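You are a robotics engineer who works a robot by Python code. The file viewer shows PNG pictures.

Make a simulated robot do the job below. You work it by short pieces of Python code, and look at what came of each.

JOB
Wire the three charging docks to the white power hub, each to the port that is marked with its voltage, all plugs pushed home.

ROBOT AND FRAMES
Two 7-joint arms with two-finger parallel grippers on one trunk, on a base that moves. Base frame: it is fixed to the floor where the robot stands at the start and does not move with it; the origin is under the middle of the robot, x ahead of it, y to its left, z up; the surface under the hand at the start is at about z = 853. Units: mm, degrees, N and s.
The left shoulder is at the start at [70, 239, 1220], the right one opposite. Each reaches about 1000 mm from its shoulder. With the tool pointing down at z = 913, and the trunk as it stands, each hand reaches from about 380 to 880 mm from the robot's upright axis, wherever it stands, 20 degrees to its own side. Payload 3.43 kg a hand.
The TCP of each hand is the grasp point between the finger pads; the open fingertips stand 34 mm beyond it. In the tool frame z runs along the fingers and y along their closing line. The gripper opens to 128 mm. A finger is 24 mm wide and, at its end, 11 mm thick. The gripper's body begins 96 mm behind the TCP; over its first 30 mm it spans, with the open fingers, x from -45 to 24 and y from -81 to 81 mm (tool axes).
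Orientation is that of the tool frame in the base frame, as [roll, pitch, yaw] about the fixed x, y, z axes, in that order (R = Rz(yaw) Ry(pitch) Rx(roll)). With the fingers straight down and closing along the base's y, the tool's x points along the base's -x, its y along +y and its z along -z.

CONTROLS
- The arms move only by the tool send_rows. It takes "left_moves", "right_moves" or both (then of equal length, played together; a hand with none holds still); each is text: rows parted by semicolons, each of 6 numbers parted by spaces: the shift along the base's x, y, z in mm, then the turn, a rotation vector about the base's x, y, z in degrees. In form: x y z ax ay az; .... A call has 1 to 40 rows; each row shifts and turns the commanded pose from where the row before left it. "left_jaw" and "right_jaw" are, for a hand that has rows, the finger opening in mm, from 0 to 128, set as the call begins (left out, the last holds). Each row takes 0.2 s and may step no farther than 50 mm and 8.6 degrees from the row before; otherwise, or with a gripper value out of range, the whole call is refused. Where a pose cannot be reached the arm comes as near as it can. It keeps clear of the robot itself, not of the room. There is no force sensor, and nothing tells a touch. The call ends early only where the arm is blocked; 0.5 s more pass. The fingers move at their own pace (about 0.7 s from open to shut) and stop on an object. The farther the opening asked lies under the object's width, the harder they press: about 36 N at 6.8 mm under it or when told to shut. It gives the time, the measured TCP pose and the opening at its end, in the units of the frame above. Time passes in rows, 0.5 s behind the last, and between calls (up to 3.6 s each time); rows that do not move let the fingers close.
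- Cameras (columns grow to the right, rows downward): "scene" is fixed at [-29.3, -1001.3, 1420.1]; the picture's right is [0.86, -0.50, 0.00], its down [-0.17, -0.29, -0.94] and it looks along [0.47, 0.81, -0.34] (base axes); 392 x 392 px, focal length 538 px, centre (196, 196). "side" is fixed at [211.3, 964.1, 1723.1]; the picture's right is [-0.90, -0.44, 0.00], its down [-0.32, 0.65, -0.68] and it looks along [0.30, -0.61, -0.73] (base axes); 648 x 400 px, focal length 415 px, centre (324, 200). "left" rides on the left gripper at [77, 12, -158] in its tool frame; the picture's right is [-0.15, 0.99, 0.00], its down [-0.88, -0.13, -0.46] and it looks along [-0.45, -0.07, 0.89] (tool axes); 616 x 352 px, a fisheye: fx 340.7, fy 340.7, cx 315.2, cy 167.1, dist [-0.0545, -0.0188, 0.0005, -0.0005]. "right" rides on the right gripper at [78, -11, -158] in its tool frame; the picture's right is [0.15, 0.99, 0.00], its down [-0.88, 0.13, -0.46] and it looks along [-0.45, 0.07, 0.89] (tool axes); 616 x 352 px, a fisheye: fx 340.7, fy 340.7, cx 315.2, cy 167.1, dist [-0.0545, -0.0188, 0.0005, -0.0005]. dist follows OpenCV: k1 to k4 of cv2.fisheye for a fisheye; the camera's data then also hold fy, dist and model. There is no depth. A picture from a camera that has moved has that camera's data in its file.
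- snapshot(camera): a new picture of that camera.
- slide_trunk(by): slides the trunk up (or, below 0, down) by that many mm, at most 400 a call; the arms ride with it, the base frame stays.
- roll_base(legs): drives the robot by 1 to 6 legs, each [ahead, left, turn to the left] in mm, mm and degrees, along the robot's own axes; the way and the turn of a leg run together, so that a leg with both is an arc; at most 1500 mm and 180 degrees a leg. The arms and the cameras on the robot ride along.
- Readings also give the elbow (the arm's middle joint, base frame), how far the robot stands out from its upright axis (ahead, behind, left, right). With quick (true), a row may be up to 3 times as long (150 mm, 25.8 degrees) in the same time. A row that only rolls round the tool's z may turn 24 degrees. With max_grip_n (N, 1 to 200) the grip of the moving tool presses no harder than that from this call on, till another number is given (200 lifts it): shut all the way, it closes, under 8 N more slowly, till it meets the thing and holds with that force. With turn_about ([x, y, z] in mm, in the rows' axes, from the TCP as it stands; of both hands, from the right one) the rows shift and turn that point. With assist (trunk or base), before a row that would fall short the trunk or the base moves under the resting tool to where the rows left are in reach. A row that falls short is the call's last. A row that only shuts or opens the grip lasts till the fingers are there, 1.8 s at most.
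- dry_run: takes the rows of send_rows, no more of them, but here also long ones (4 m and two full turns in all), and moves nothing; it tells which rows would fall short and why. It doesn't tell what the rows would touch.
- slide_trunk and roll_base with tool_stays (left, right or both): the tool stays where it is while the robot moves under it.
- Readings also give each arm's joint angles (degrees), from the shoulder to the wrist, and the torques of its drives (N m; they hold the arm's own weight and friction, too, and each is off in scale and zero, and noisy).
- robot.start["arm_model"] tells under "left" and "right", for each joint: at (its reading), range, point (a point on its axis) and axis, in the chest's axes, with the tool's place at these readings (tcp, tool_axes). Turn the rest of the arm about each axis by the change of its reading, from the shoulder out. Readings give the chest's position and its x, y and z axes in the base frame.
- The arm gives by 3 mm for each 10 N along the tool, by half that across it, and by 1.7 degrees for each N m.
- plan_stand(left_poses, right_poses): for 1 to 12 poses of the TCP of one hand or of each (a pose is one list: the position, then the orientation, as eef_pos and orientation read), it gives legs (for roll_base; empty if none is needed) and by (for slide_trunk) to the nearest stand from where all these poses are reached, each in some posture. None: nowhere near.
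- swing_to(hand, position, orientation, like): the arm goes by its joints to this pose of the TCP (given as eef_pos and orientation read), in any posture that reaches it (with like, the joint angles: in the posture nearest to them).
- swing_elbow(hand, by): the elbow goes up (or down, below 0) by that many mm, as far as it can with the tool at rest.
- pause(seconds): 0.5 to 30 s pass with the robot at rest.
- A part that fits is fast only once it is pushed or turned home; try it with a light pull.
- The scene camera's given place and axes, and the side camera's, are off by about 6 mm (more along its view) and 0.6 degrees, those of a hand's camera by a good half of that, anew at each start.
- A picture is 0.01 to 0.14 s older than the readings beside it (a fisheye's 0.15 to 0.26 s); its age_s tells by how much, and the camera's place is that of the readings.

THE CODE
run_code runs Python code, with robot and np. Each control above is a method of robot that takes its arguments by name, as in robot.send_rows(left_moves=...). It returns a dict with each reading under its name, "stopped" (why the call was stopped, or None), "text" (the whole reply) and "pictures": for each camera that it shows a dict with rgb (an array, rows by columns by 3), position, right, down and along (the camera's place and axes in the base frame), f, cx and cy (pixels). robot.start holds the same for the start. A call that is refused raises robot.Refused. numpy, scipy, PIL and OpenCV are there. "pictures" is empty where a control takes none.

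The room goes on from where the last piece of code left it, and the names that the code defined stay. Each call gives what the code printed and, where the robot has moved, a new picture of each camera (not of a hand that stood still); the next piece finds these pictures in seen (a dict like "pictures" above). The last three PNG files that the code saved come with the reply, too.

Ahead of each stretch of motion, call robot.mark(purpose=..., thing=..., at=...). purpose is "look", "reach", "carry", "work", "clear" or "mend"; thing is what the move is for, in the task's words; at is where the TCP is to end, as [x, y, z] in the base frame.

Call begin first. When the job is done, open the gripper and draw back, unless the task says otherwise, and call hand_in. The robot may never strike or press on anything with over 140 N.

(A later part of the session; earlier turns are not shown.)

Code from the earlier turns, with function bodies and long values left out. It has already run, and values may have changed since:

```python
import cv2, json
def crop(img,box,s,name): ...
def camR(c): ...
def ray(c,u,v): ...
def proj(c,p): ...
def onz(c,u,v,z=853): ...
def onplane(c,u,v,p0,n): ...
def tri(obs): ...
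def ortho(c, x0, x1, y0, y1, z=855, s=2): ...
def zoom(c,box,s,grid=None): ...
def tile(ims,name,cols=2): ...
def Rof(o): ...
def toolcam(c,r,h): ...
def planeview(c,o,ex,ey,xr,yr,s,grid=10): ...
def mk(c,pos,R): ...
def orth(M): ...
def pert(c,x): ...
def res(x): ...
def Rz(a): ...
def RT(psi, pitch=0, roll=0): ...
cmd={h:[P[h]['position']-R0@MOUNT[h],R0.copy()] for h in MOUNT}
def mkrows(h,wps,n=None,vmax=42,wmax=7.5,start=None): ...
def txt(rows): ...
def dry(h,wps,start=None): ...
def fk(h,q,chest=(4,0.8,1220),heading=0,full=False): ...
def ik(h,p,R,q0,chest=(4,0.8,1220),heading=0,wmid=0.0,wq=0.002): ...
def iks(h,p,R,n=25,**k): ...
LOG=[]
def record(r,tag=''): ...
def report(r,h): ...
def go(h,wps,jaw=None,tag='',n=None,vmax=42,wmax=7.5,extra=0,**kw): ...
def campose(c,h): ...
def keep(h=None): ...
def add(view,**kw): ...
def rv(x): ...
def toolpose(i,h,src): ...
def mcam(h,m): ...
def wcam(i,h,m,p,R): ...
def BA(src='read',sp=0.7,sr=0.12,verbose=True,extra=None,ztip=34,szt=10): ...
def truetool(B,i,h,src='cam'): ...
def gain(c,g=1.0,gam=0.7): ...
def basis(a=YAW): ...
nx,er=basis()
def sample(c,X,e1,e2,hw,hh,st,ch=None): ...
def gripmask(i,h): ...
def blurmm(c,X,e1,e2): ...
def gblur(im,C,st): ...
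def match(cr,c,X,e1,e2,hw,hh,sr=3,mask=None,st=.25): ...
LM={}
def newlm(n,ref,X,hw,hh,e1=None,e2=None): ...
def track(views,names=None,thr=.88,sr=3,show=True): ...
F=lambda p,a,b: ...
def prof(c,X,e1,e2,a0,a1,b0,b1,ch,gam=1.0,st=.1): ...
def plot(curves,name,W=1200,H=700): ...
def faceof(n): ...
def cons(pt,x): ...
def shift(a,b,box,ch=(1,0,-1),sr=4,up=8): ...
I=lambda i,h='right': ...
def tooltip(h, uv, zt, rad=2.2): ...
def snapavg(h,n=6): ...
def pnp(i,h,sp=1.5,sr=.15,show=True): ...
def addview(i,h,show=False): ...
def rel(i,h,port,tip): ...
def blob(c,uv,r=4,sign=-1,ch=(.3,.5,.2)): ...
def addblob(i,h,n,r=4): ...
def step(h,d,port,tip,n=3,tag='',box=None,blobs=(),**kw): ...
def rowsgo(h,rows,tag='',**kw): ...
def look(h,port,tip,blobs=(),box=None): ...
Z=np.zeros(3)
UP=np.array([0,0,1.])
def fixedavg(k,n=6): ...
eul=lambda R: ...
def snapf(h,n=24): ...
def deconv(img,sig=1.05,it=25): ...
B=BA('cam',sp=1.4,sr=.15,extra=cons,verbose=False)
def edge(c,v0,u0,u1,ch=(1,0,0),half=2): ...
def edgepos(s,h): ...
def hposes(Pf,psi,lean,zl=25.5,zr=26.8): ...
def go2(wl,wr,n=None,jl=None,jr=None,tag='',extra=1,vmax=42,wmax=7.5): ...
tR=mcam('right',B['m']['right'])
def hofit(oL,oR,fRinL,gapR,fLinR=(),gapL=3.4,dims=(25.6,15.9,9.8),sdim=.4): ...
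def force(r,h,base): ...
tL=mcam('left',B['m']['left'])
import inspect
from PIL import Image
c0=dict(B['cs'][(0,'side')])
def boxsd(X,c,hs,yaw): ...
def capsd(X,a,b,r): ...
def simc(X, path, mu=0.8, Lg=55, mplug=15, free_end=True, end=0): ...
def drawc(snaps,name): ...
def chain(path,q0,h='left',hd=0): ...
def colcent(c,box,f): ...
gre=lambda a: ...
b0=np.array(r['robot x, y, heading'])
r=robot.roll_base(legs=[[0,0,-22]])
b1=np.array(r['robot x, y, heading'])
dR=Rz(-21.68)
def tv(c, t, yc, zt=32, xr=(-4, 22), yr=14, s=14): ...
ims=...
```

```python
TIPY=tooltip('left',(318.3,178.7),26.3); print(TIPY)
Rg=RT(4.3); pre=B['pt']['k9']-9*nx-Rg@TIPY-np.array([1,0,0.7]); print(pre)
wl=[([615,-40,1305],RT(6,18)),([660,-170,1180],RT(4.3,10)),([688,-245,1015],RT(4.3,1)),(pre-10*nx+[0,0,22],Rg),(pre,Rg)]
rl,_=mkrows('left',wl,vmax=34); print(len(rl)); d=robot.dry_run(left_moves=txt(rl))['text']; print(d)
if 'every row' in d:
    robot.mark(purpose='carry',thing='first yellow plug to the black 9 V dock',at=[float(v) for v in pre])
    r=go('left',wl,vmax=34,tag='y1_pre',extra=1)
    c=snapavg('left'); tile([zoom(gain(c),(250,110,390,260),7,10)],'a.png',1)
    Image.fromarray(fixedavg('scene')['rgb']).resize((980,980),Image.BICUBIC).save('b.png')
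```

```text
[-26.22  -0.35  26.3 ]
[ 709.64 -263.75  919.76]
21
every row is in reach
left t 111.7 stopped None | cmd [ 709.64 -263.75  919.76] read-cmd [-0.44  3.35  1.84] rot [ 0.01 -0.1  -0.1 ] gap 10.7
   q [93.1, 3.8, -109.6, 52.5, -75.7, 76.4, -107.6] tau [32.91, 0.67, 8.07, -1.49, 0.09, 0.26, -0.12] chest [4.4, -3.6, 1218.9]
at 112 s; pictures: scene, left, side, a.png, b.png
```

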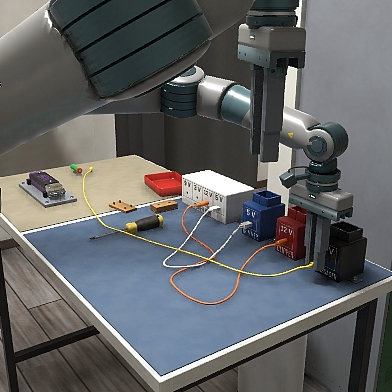

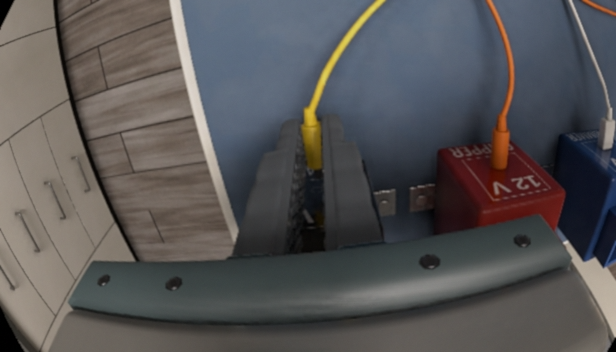

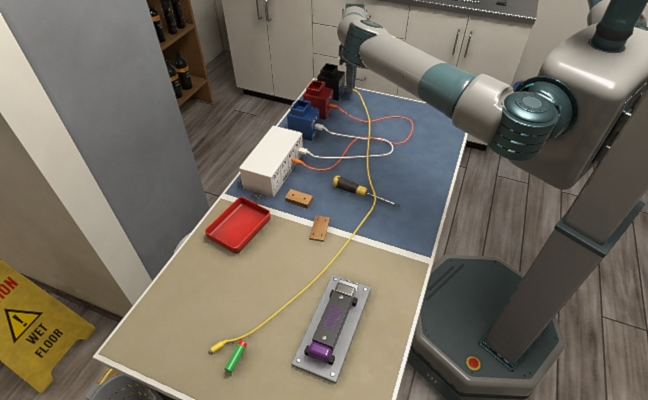

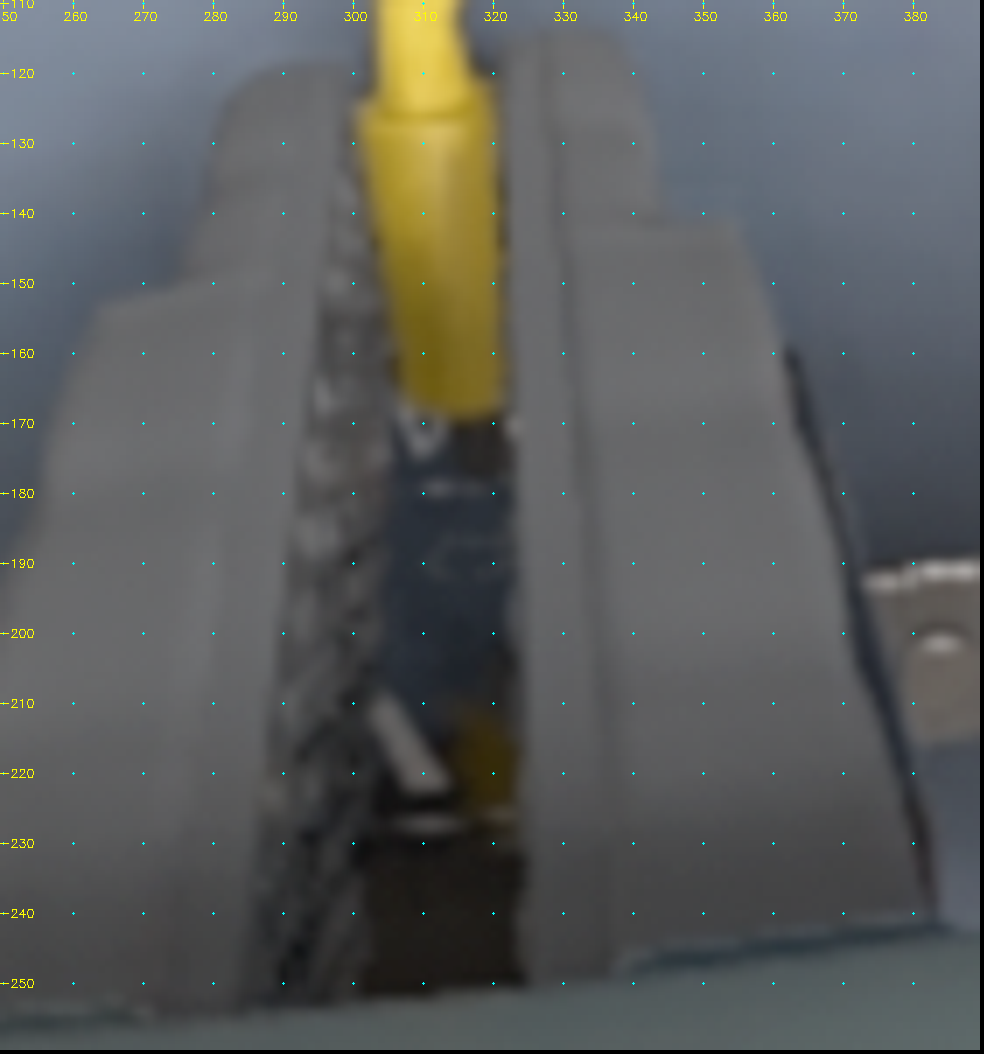

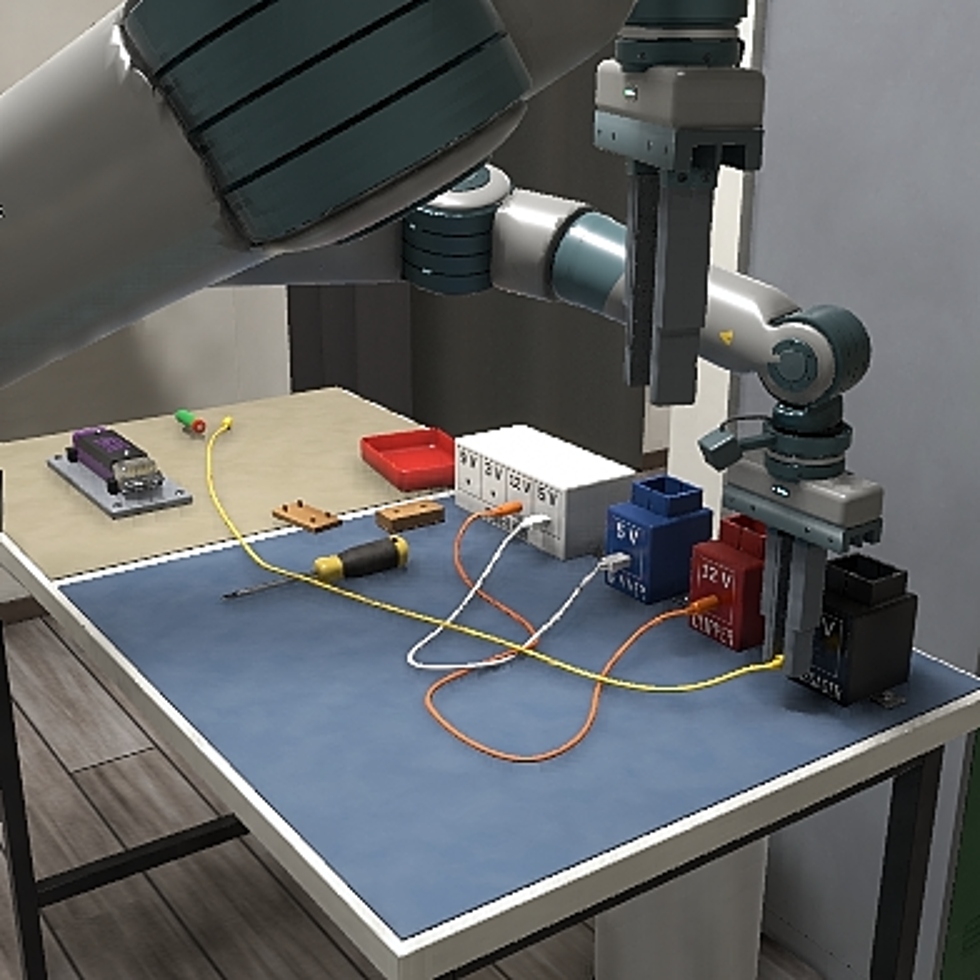

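```python
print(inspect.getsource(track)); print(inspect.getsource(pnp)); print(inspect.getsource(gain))
iy3=len(LOG)-1
addview(iy3,'left',show=True)
d=rel(iy3,'left','k9',TIPY)
c=snapavg('left',24)
a=c['rgb'].astype(float); z_=np.clip((a-10)*5,0,255).astype(np.uint8)
tile([zoom(z_,(298,160,334,230),14,5)],'b.png',1)
```

```text
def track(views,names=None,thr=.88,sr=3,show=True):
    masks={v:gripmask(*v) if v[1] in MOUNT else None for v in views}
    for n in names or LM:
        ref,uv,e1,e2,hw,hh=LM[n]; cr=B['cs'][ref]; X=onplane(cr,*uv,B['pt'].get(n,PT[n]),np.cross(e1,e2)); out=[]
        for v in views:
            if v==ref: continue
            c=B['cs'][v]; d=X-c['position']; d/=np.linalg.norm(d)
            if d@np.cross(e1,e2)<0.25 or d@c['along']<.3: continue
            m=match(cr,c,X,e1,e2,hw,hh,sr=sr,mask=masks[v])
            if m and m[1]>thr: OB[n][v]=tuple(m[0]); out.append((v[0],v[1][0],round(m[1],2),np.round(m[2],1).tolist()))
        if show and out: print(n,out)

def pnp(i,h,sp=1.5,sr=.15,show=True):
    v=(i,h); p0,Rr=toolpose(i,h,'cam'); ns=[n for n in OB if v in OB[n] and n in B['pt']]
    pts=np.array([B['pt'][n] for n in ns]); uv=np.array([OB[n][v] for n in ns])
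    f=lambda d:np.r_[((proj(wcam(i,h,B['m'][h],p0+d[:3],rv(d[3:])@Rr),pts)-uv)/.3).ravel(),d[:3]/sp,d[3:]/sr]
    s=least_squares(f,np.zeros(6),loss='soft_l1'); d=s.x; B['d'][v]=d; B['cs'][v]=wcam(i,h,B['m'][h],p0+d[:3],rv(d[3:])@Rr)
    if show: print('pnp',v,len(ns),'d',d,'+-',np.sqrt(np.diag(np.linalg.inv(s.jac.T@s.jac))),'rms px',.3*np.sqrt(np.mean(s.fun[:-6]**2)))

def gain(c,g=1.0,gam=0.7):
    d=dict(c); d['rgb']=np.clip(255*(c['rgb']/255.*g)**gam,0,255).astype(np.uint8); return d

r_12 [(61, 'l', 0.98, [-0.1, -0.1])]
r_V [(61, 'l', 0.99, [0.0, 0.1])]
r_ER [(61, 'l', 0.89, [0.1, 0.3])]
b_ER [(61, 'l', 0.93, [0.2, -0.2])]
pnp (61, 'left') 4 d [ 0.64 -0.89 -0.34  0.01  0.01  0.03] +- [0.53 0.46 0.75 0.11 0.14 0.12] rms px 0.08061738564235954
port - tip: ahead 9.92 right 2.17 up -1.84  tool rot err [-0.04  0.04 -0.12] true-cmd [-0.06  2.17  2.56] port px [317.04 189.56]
at 112 s; pictures: b.png
```

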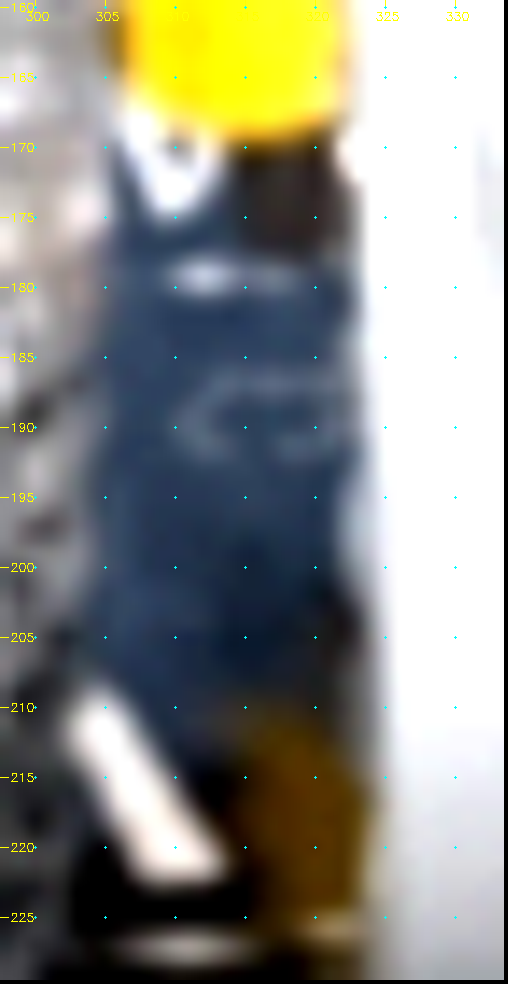

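```python
robot.mark(purpose='work',thing='first yellow plug into the black 9 V dock',at=[float(v) for v in cmd['left'][0]+19*nx])
r=rowsgo('left',[7*nx+2.1*er-1.6*Z,[0,0,0]],tag='y1_pre2')
d=look('left','k9',TIPY,box=(290,140,335,235))
c=snapavg('left',24); z_=np.clip((c['rgb'].astype(float)-10)*5,0,255).astype(np.uint8)
tile([zoom(z_,(298,155,334,225),14,5)],'b.png',1)
```

```text
left t 112.4 stopped None | cmd [ 716.78 -265.32  919.76] read-cmd [-1.18  3.32  0.84] rot [ 0.1   0.01 -0.1 ] gap 10.7
   q [92.7, 2.9, -109.4, 49.7, -75.5, 77.0, -109.4] tau [33.0, 0.77, 7.29, -1.43, -0.03, 0.06, -0.01] chest [4.5, -3.9, 1218.9]
pnp (62, 'left') 3 d [ 0.84  0.02  0.5  -0.03  0.02  0.05] +- [0.64 0.63 0.93 0.12 0.15 0.13] rms px 0.09633240177222756
port - tip: ahead 3.73 right 1.11 up -1.70  tool rot err [ 0.01  0.04 -0.04] true-cmd [-0.95  3.09  2.41] port px [317.32 181.06]
at 112 s; pictures: scene, left, side, a.png, b.png
```

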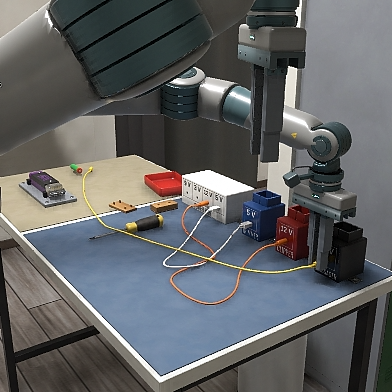

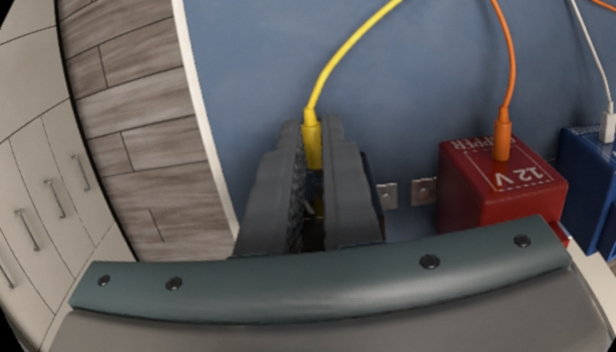

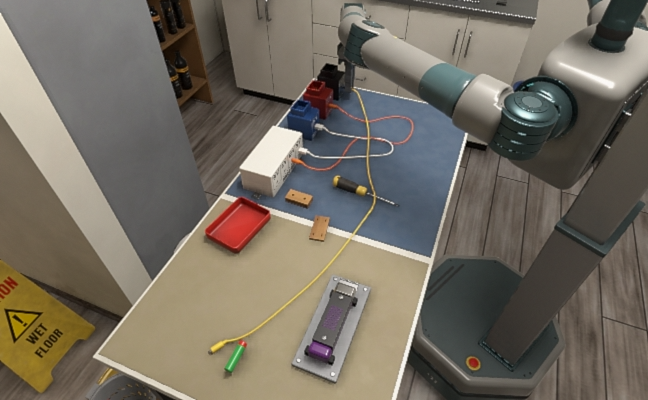

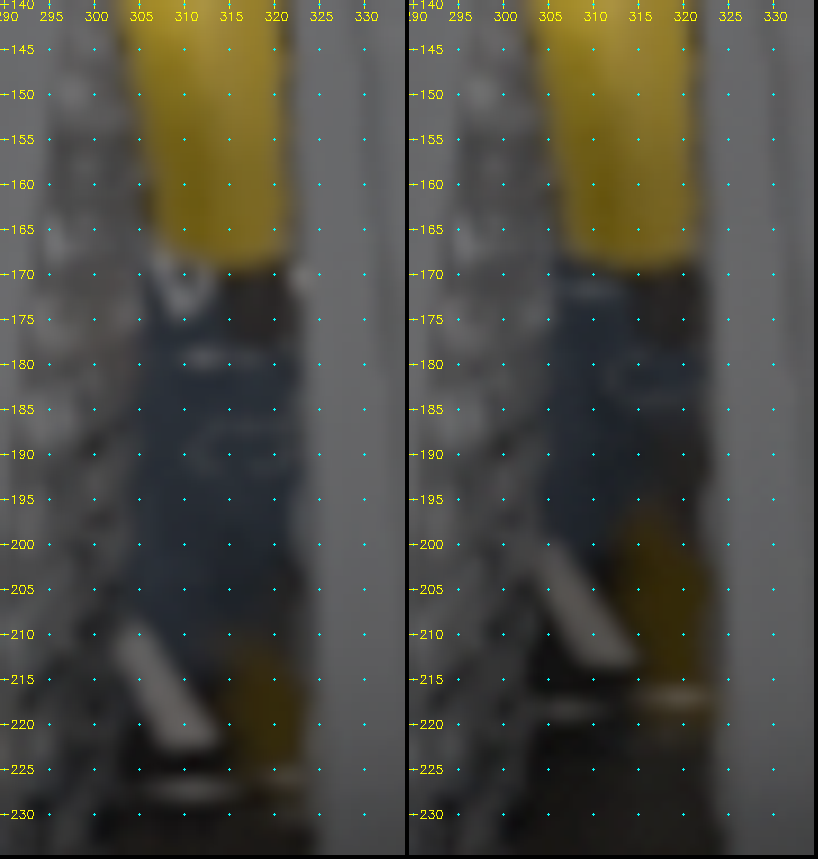

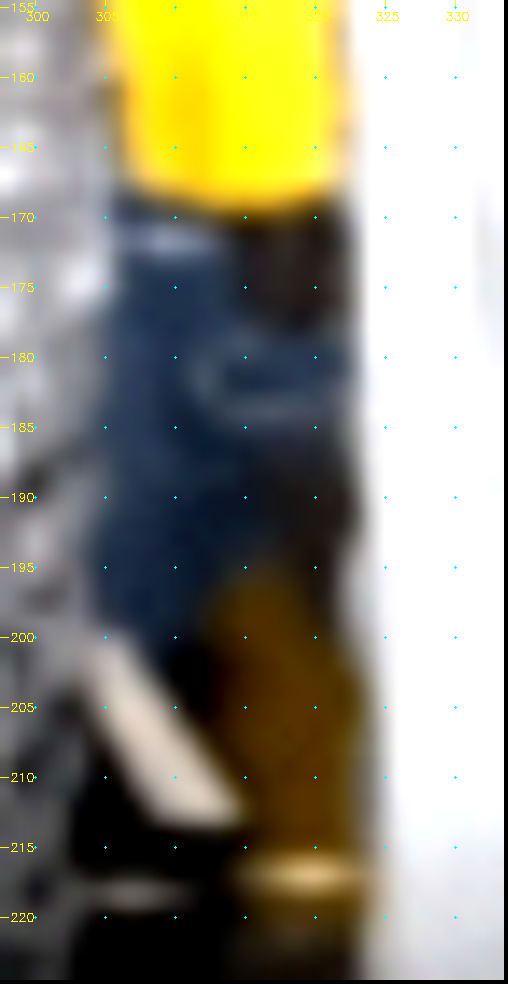

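```python
print(Z,UP)
baseL=np.array(r['left_joint torques'])[4:6]
r=rowsgo('left',[1.2*nx+1.1*er-1.6*UP,3*nx,3.5*nx,[0,0,0]],tag='y1_in1')
print('force',force(r,'left',baseL))
d=look('left','k9',TIPY,box=(290,140,335,235))
c=snapavg('left',24); z_=np.clip((c['rgb'].astype(float)-10)*5,0,255).astype(np.uint8)
tile([zoom(z_,(298,155,334,225),14,5)],'b.png',1)
```

```text
[0. 0. 0.] [0. 0. 1.]
left t 113.5 stopped None | cmd [ 724.54 -265.84  918.16] read-cmd [-2.54  1.74  2.74] rot [-0.03  0.4  -0.1 ] gap 10.7
   q [92.0, 2.0, -109.0, 46.2, -75.0, 77.9, -111.9] tau [34.16, 3.8, 6.59, -4.0, -1.56, -0.81, -0.11] chest [3.2, -3.4, 1217.9]
force 6.69223124435253
pnp (63, 'left') 2 d [ 1.43 -0.34  0.07 -0.01 -0.   -0.02] +- [0.69 0.8  1.11 0.15 0.15 0.15] rms px 0.05778825068120031
port - tip: ahead -2.75 right -0.07 up -0.97  tool rot err [ 0.08  0.4  -0.18] true-cmd [-2.    2.95  3.45] port px [317.75 172.29]
at 114 s; pictures: scene, left, side, a.png, b.png
```

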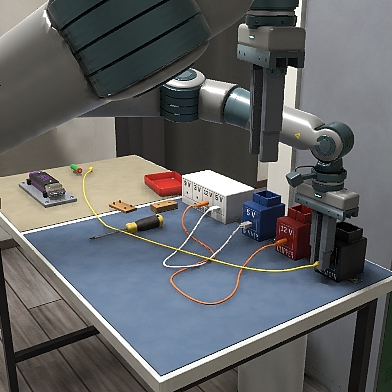

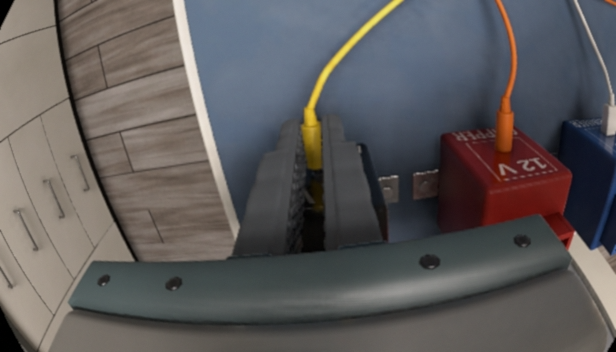

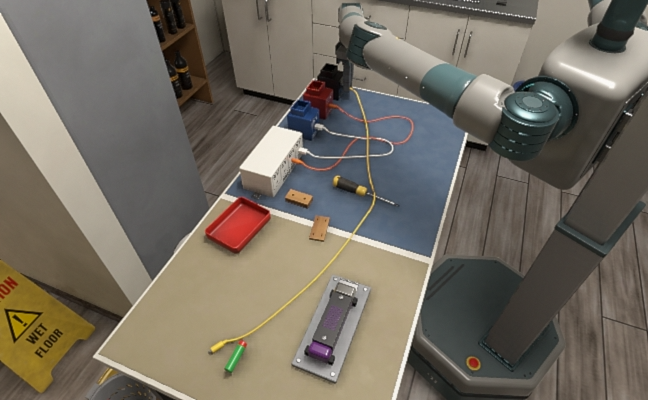

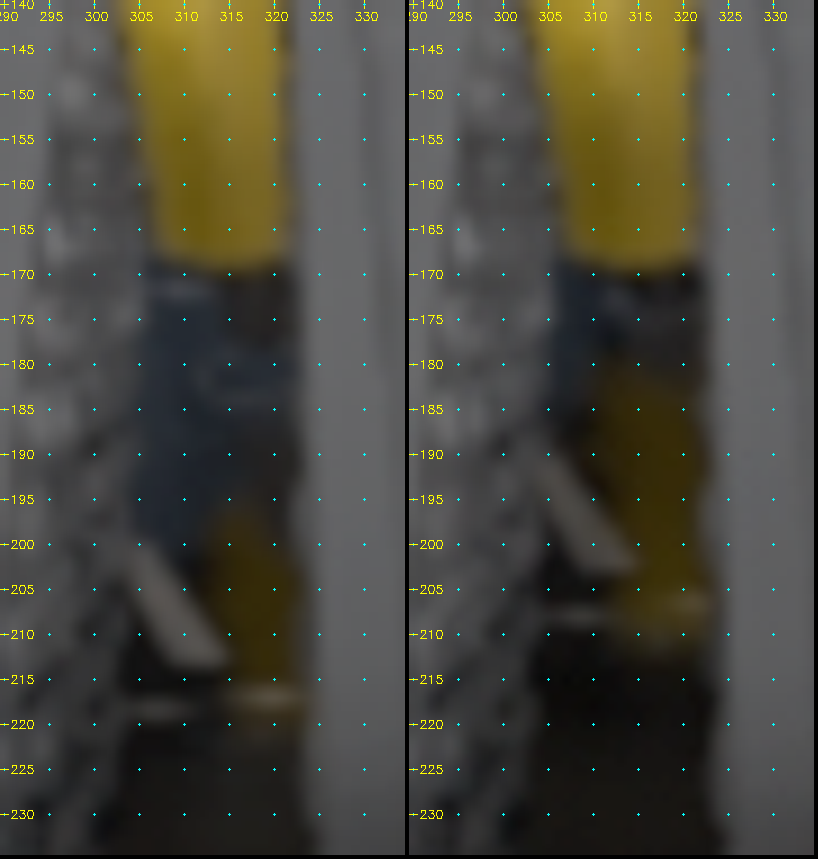

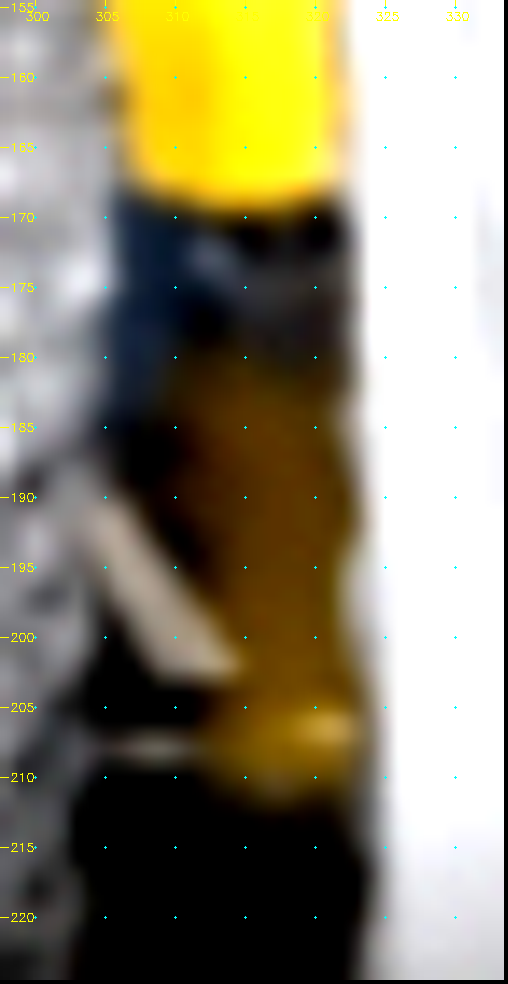

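```python
r=rowsgo('left',[4*nx-.3*UP,4*nx-.2*UP,4*nx,[0,0,0]],tag='y1_in2')
print('force',force(r,'left',baseL))
d=look('left','k9',TIPY,box=(290,140,335,235))
c=snapavg('left',24); z_=np.clip((c['rgb'].astype(float)-10)*5,0,255).astype(np.uint8)
tile([zoom(z_,(298,155,334,225),14,5)],'b.png',1)
i=len(LOG)-1
for nm,bx in [('V',(303,186,316,206)),('red12',(488,160,545,190)),('plate',(412,168,440,200))]:
    print(nm,shift(LOG[i-1]['pics']['left']['rgb'],LOG[i]['pics']['left']['rgb'],bx,ch=(1,1,1),sr=16))
```

```text
left t 114.5 stopped None | cmd [ 736.51 -264.94  917.66] read-cmd [-8.91  1.84  3.24] rot [ 0.13  0.91 -0.1 ] gap 10.7
   q [91.1, 0.7, -108.6, 41.7, -74.3, 79.1, -115.0] tau [36.6, 6.17, 5.04, -7.88, -3.88, -3.02, -0.19] chest [0.7, -3.2, 1217.9]
force 18.746789592484006
pnp (64, 'left') 3 d [ 0.86 -0.76 -0.29 -0.03  0.   -0.01] +- [0.52 0.6  0.89 0.15 0.14 0.14] rms px 0.09785660492313955
port - tip: ahead -8.34 right -0.23 up -1.14  tool rot err [ 0.06  1.06 -0.19] true-cmd [-8.07  2.32  4.42] port px [316.7  163.99]
V (np.float64(-0.75), np.float64(-8.625), 0.89)
red12 (np.float64(1.0), np.float64(-9.0), 0.956)
plate (np.float64(0.25), np.float64(-6.0), 0.925)
at 115 s; pictures: scene, left, side, a.png, b.png
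```

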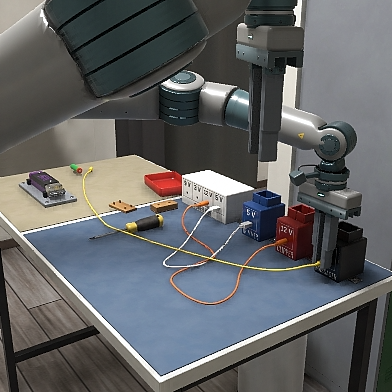

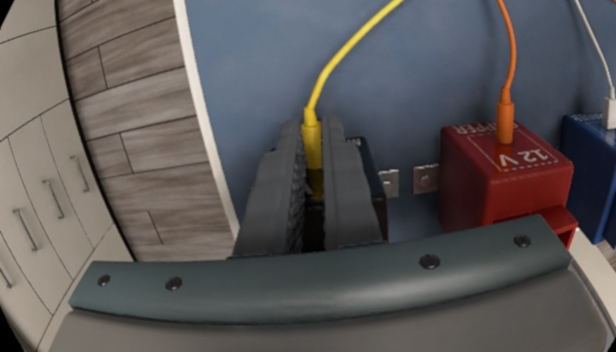

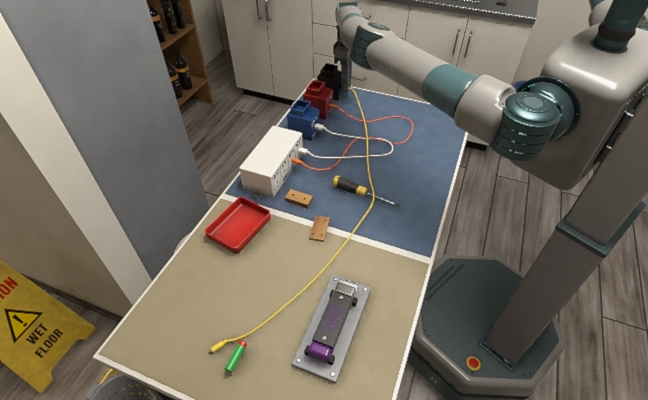

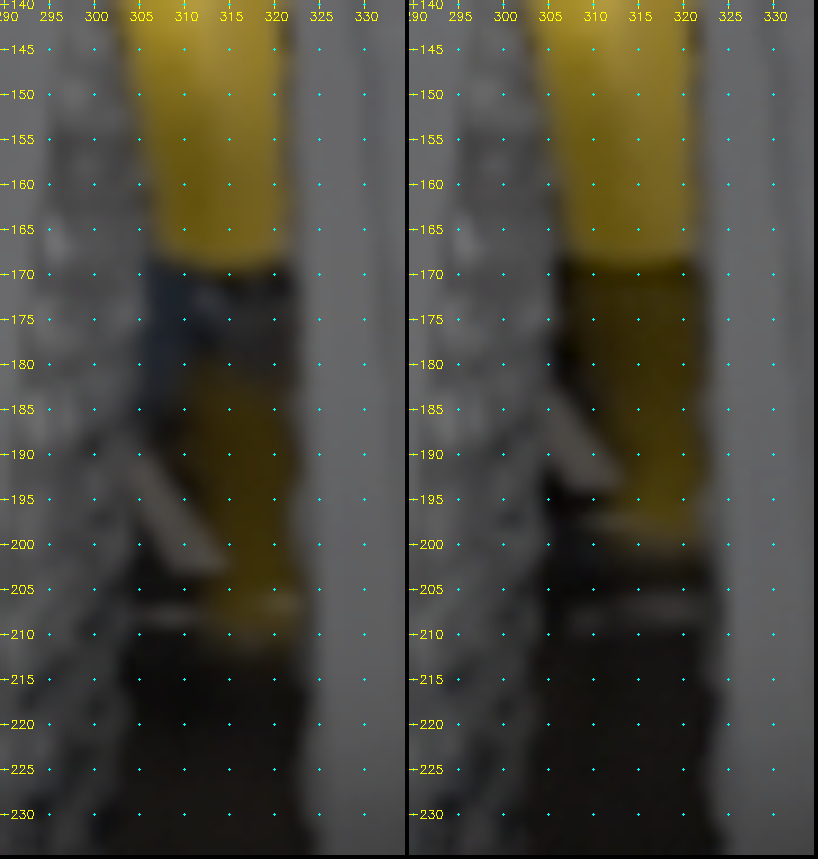

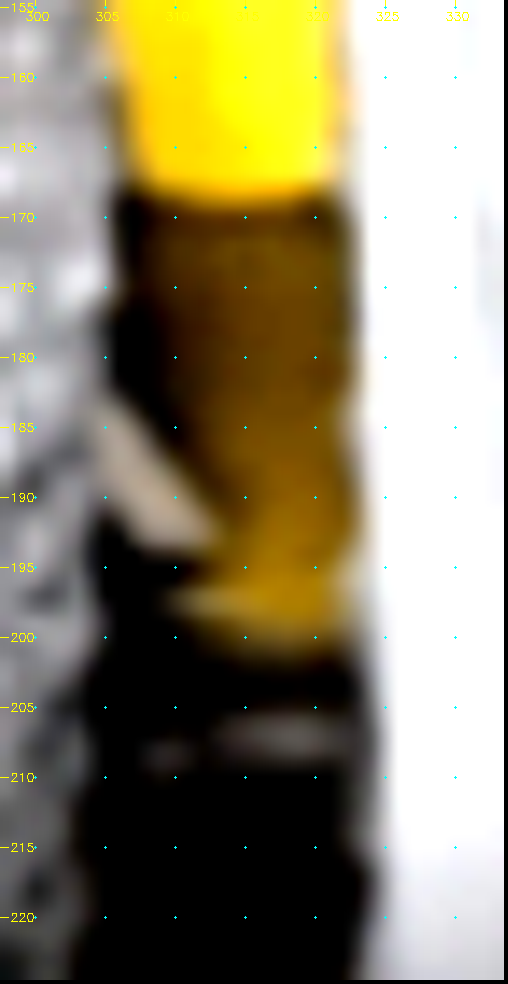

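```python
r=rowsgo('left',[2*nx,[0,0,0]],tag='y1_in3')
print('force',force(r,'left',baseL))
d=look('left','k9',TIPY,box=(290,140,335,235))
i=len(LOG)-1; ihomeK=i
for nm,bx in [('V',(305,180,314,196)),('red12',(488,151,545,181)),('plate',(412,162,440,194)),('plug rim',(306,160,320,172))]:
    print(nm,shift(LOG[i-1]['pics']['left']['rgb'],LOG[i]['pics']['left']['rgb'],bx,ch=(1,1,1),sr=4))
```

```text
left t 115.1 stopped None | cmd [ 738.5  -264.79  917.66] read-cmd [-10.7    1.69   3.24] rot [ 0.2   1.42 -0.2 ] gap 10.7
   q [90.9, 0.2, -108.4, 40.3, -74.0, 79.7, -115.9] tau [38.38, 8.37, 4.48, -9.59, -5.08, -4.22, -0.18] chest [-0.2, -3.5, 1217.2]
force 25.170097506724648
pnp (65, 'left') 4 d [ 1.44 -1.55 -0.22 -0.01 -0.04 -0.03] +- [0.46 0.5  0.8  0.12 0.14 0.11] rms px 0.10296696248614076
port - tip: ahead -8.61 right -0.23 up -0.69  tool rot err [ 0.27  1.49 -0.17] true-cmd [-9.59  2.08  4.15] port px [316.64 163.87]
V (np.float64(0.0), np.float64(-0.375), 0.99)
red12 (np.float64(0.125), np.float64(-0.75), 0.946)
plate (np.float64(-0.125), np.float64(0.0), 0.983)
plug rim (np.float64(0.125), np.float64(-0.125), 0.997)
at 115 s; pictures: scene, side, a.png
```

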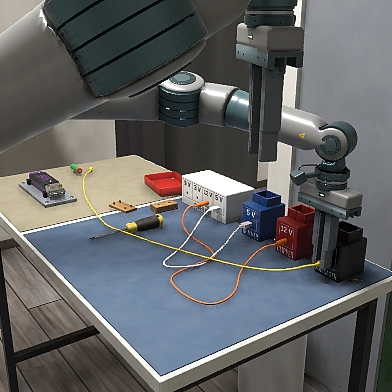

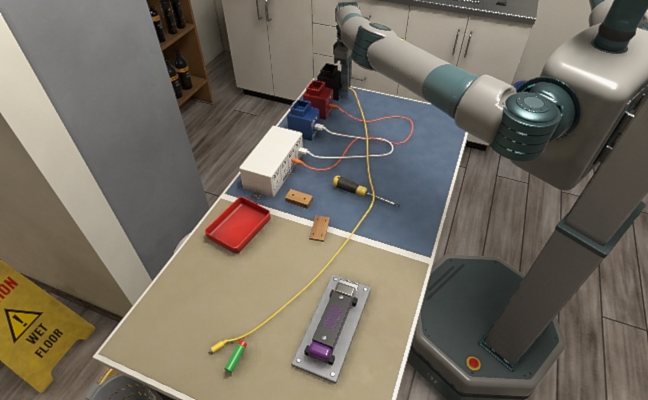

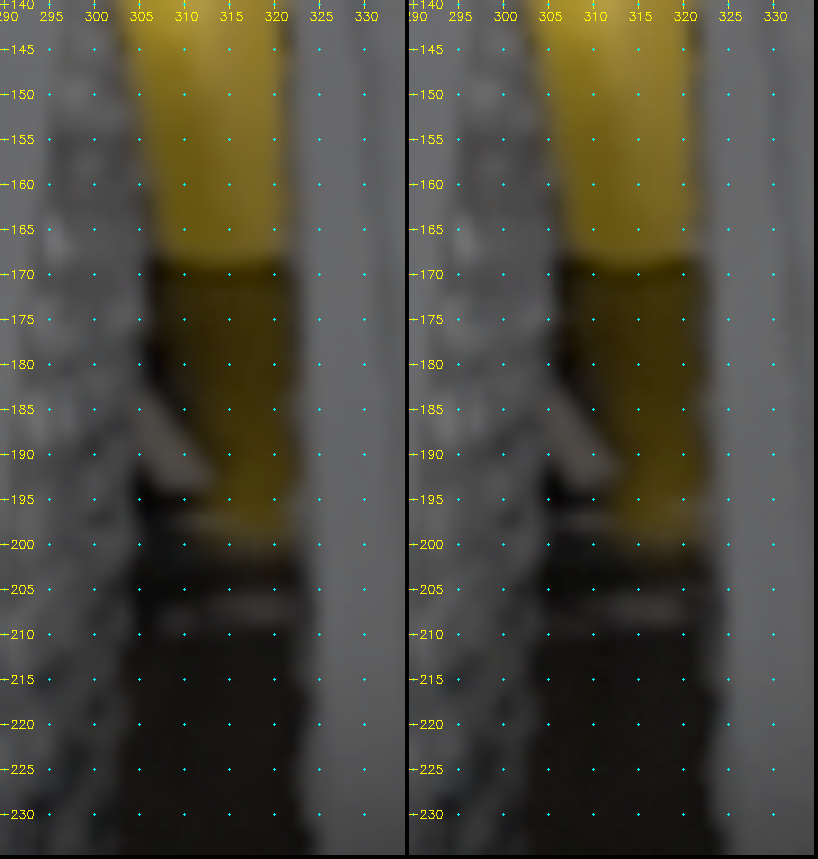

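```python
r=rowsgo('left',[-6*nx+.5*UP,-4.5*nx+.5*UP,-2.5*nx,[0,0,0]],tag='y1_pull')
print('force',force(r,'left',baseL))
d=look('left','k9',TIPY,box=(290,140,335,235))
i=len(LOG)-1
for nm,bx in [('V',(305,180,314,196)),('red12',(488,151,545,181)),('plate',(412,162,440,194)),('plug rim',(306,160,320,172))]:
    print(nm,shift(LOG[ihomeK]['pics']['left']['rgb'],LOG[i]['pics']['left']['rgb'],bx,ch=(1,1,1),sr=6))
```

```text
left t 116.1 stopped None | cmd [ 725.54 -265.76  918.66] read-cmd [1.46 3.06 1.44] rot [ 0.01 -0.1  -0.1 ] gap 10.7
   q [92.0, 2.1, -108.9, 46.2, -75.5, 77.5, -111.9] tau [32.05, -0.51, 7.02, -0.79, 0.54, 0.48, -0.02] chest [6.1, -4.0, 1217.8]
force 2.692111875560292
pnp (66, 'left') 4 d [ 1.92 -0.47  0.37 -0.06  0.06  0.02] +- [0.48 0.47 0.77 0.12 0.15 0.12] rms px 0.10949909004678958
port - tip: ahead -8.50 right -0.18 up -0.99  tool rot err [-0.1   0.   -0.12] true-cmd [2.57 3.25 2.79] port px [316.6  163.95]
V (np.float64(0.0), np.float64(1.0), 0.99)
red12 (np.float64(0.125), np.float64(2.0), 0.954)
plate (np.float64(0.125), np.float64(-0.625), 0.895)
plug rim (np.float64(0.25), np.float64(0.125), 0.996)
at 116 s; pictures: scene, right, side, a.png
```

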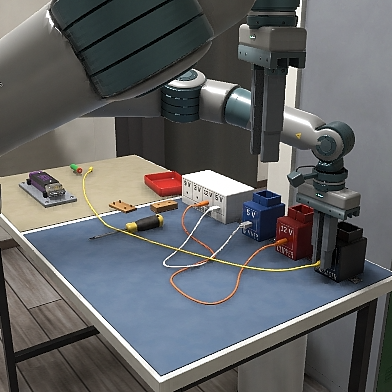

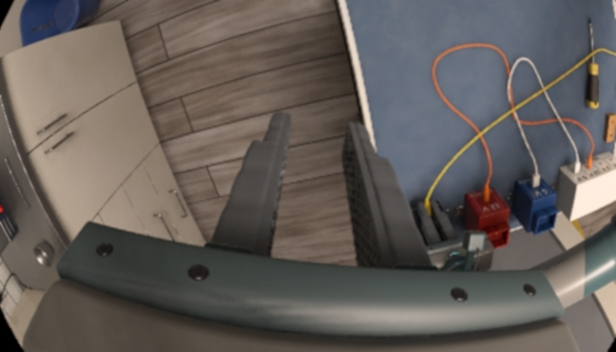

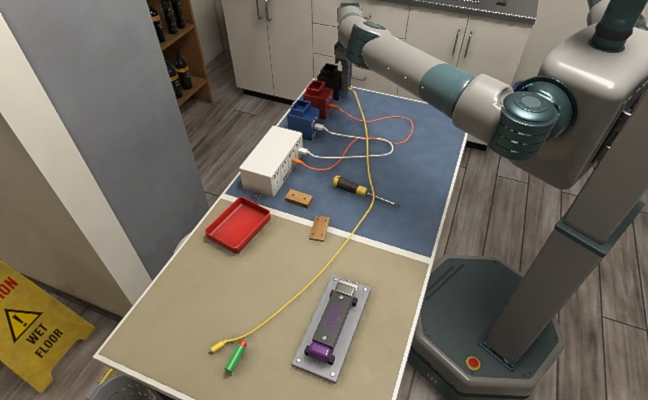

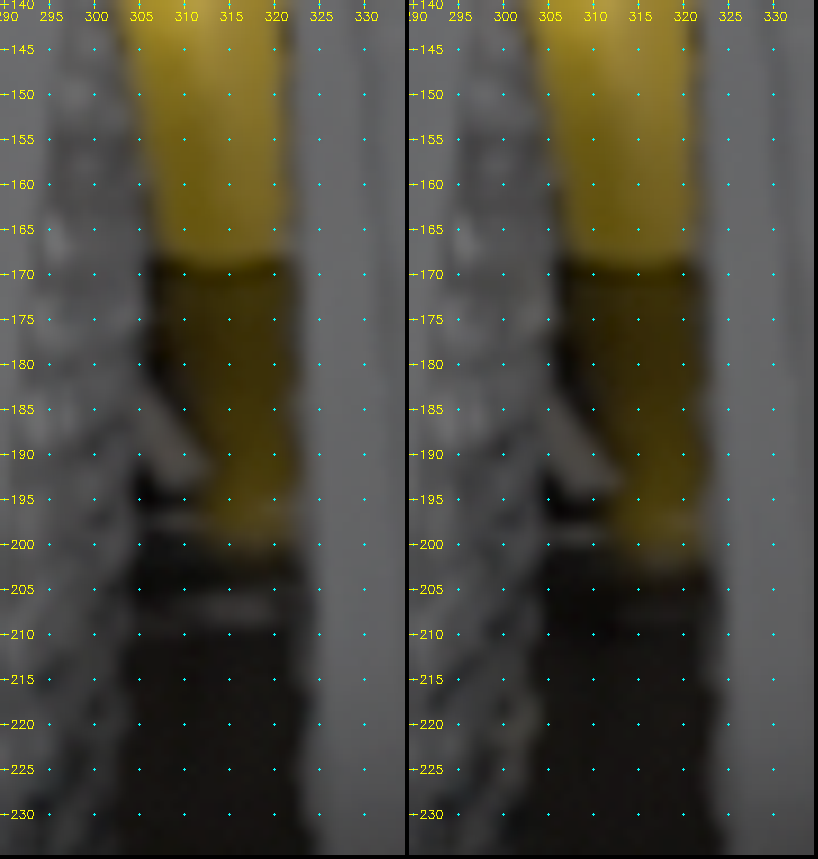

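```python
r=rowsgo('left',[-1.6*nx,[0,0,0]],tag='y1_pull2')
print('force',force(r,'left',baseL))
d=look('left','k9',TIPY,box=(290,140,335,235))
i=len(LOG)-1
for nm,bx in [('V',(305,180,314,196)),('red12',(488,151,545,181)),('plug rim',(306,160,320,172))]:
    print(nm,shift(LOG[i-1]['pics']['left']['rgb'],LOG[i]['pics']['left']['rgb'],bx,ch=(1,1,1),sr=6))
cs2=fixedavg('side'); 
tile([ortho(c0,480,680,640,820,z=861,s=4),ortho(cs2,480,680,640,820,z=861,s=4)],'b.png',2)
```

```text
left t 116.5 stopped None | cmd [ 723.94 -265.88  918.66] read-cmd [2.86 3.28 1.34] rot [-0.18 -0.31 -0.1 ] gap 10.7
   q [92.2, 2.4, -109.0, 46.9, -75.7, 77.2, -111.5] tau [31.48, -1.02, 7.31, 0.35, 1.14, 1.11, 0.04] chest [6.3, -4.1, 1217.8]
force 5.977447531516608
pnp (67, 'left') 3 d [ 1.4  -0.33 -0.58 -0.07 -0.   -0.01] +- [0.61 0.67 1.   0.13 0.15 0.12] rms px 0.08222843923182428
port - tip: ahead -8.61 right -0.20 up -1.22  tool rot err [-0.23 -0.24 -0.07] true-cmd [4.16 3.39 2.91] port px [316.64 163.64]
V (np.float64(0.125), np.float64(0.75), 0.993)
red12 (np.float64(0.125), np.float64(0.375), 0.941)
plug rim (np.float64(0.125), np.float64(0.0), 0.996)
at 117 s; pictures: scene, side, a.png, b.png
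```

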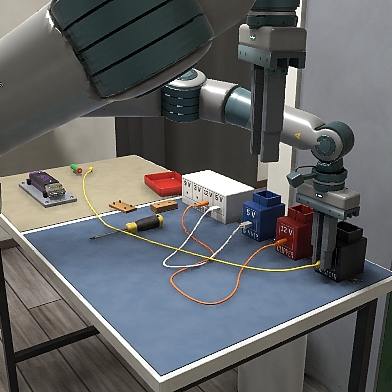

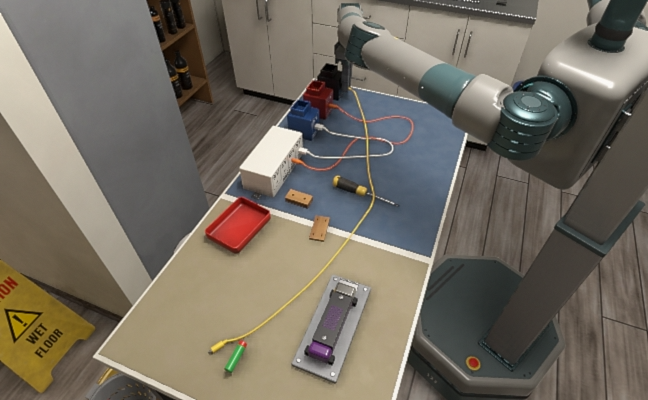

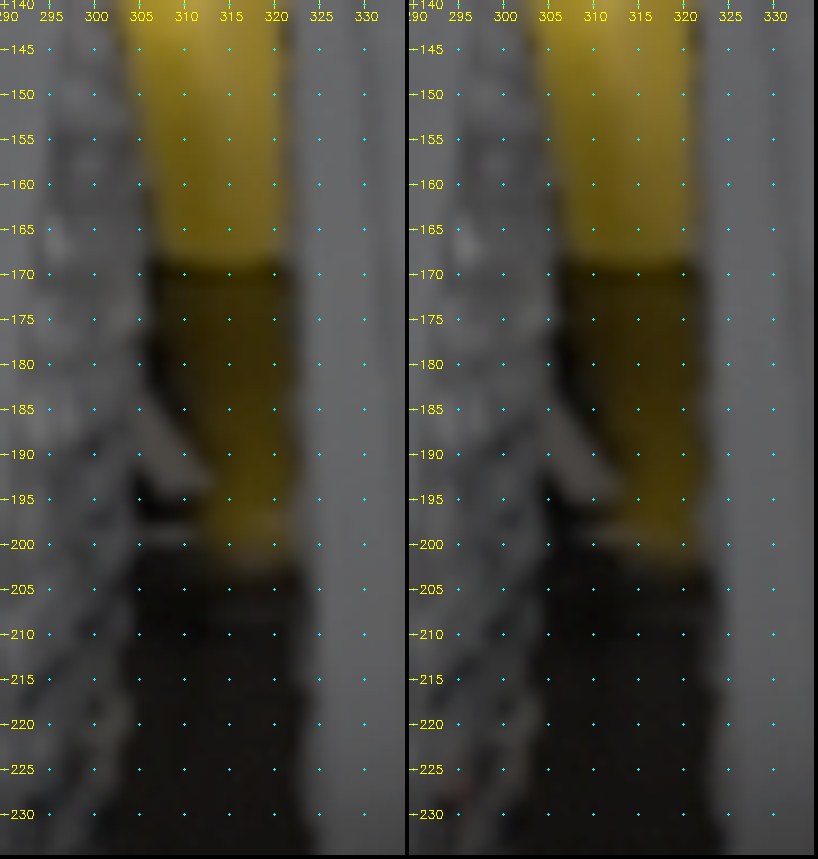

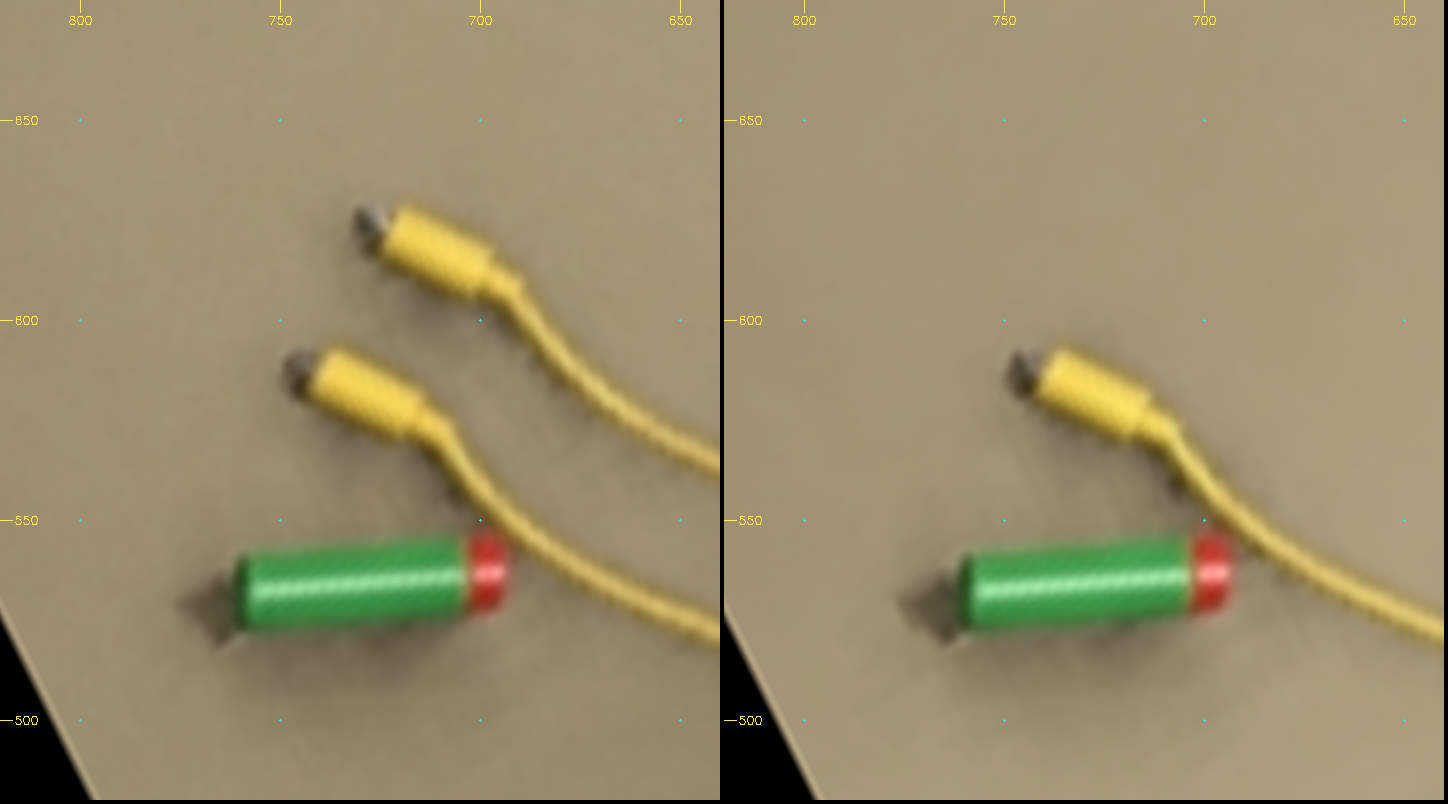

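```python
LM.pop('k9',None)
gY2=np.array([580.6,722.7,886.3]); hov=np.r_[gY2[:2],930]
p0=cmd['left'][0].copy()
wl=[(p0-8*nx+[0,0,35],RT(4.3)),([660,-150,1020],RT(10)),([590,230,1050],RT(33)),([575,620,1010],RT(58)),(hov+[0,-3,22],RT(62.9)),(hov,RT(62.9))]
rl,_=mkrows('left',wl,vmax=45); print(len(rl)); d=robot.dry_run(left_moves=txt(rl))['text']; print(d)
if 'every row' in d:
    robot.mark(purpose='clear',thing='yellow plug in the black 9 V dock',at=[float(v) for v in wl[0][0]])
    r=robot.send_rows(left_moves='0 0 0 0 0 0',left_jaw=28); record(r,'y1_open')
    robot.mark(purpose='reach',thing='second yellow plug',at=[float(v) for v in gY2])
    r=go('left',wl,vmax=45,tag='y2_hover',extra=1)
    c=snapavg('left'); iy4=len(LOG)-1; tile([zoom(gain(c),(270,70,400,170),8,5)],'a.png',1)
    Image.fromarray(fixedavg('scene')['rgb']).resize((980,980),Image.BICUBIC).save('b.png')
```

```text
28
every row is in reach
left t 124.1 stopped None | cmd [580.6 722.7 930. ] read-cmd [1.6 3.9 0.5] rot [-0.18 -0.13 -0.3 ] gap 27.9
   q [113.0, 102.5, -112.6, 65.6, -94.2, 87.6, -131.6] tau [2.24, -11.22, 9.55, 1.33, 0.03, 0.26, -0.02] chest [3.8, 0.9, 1219.6]
at 124 s; pictures: scene, left, side, a.png, b.png
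```

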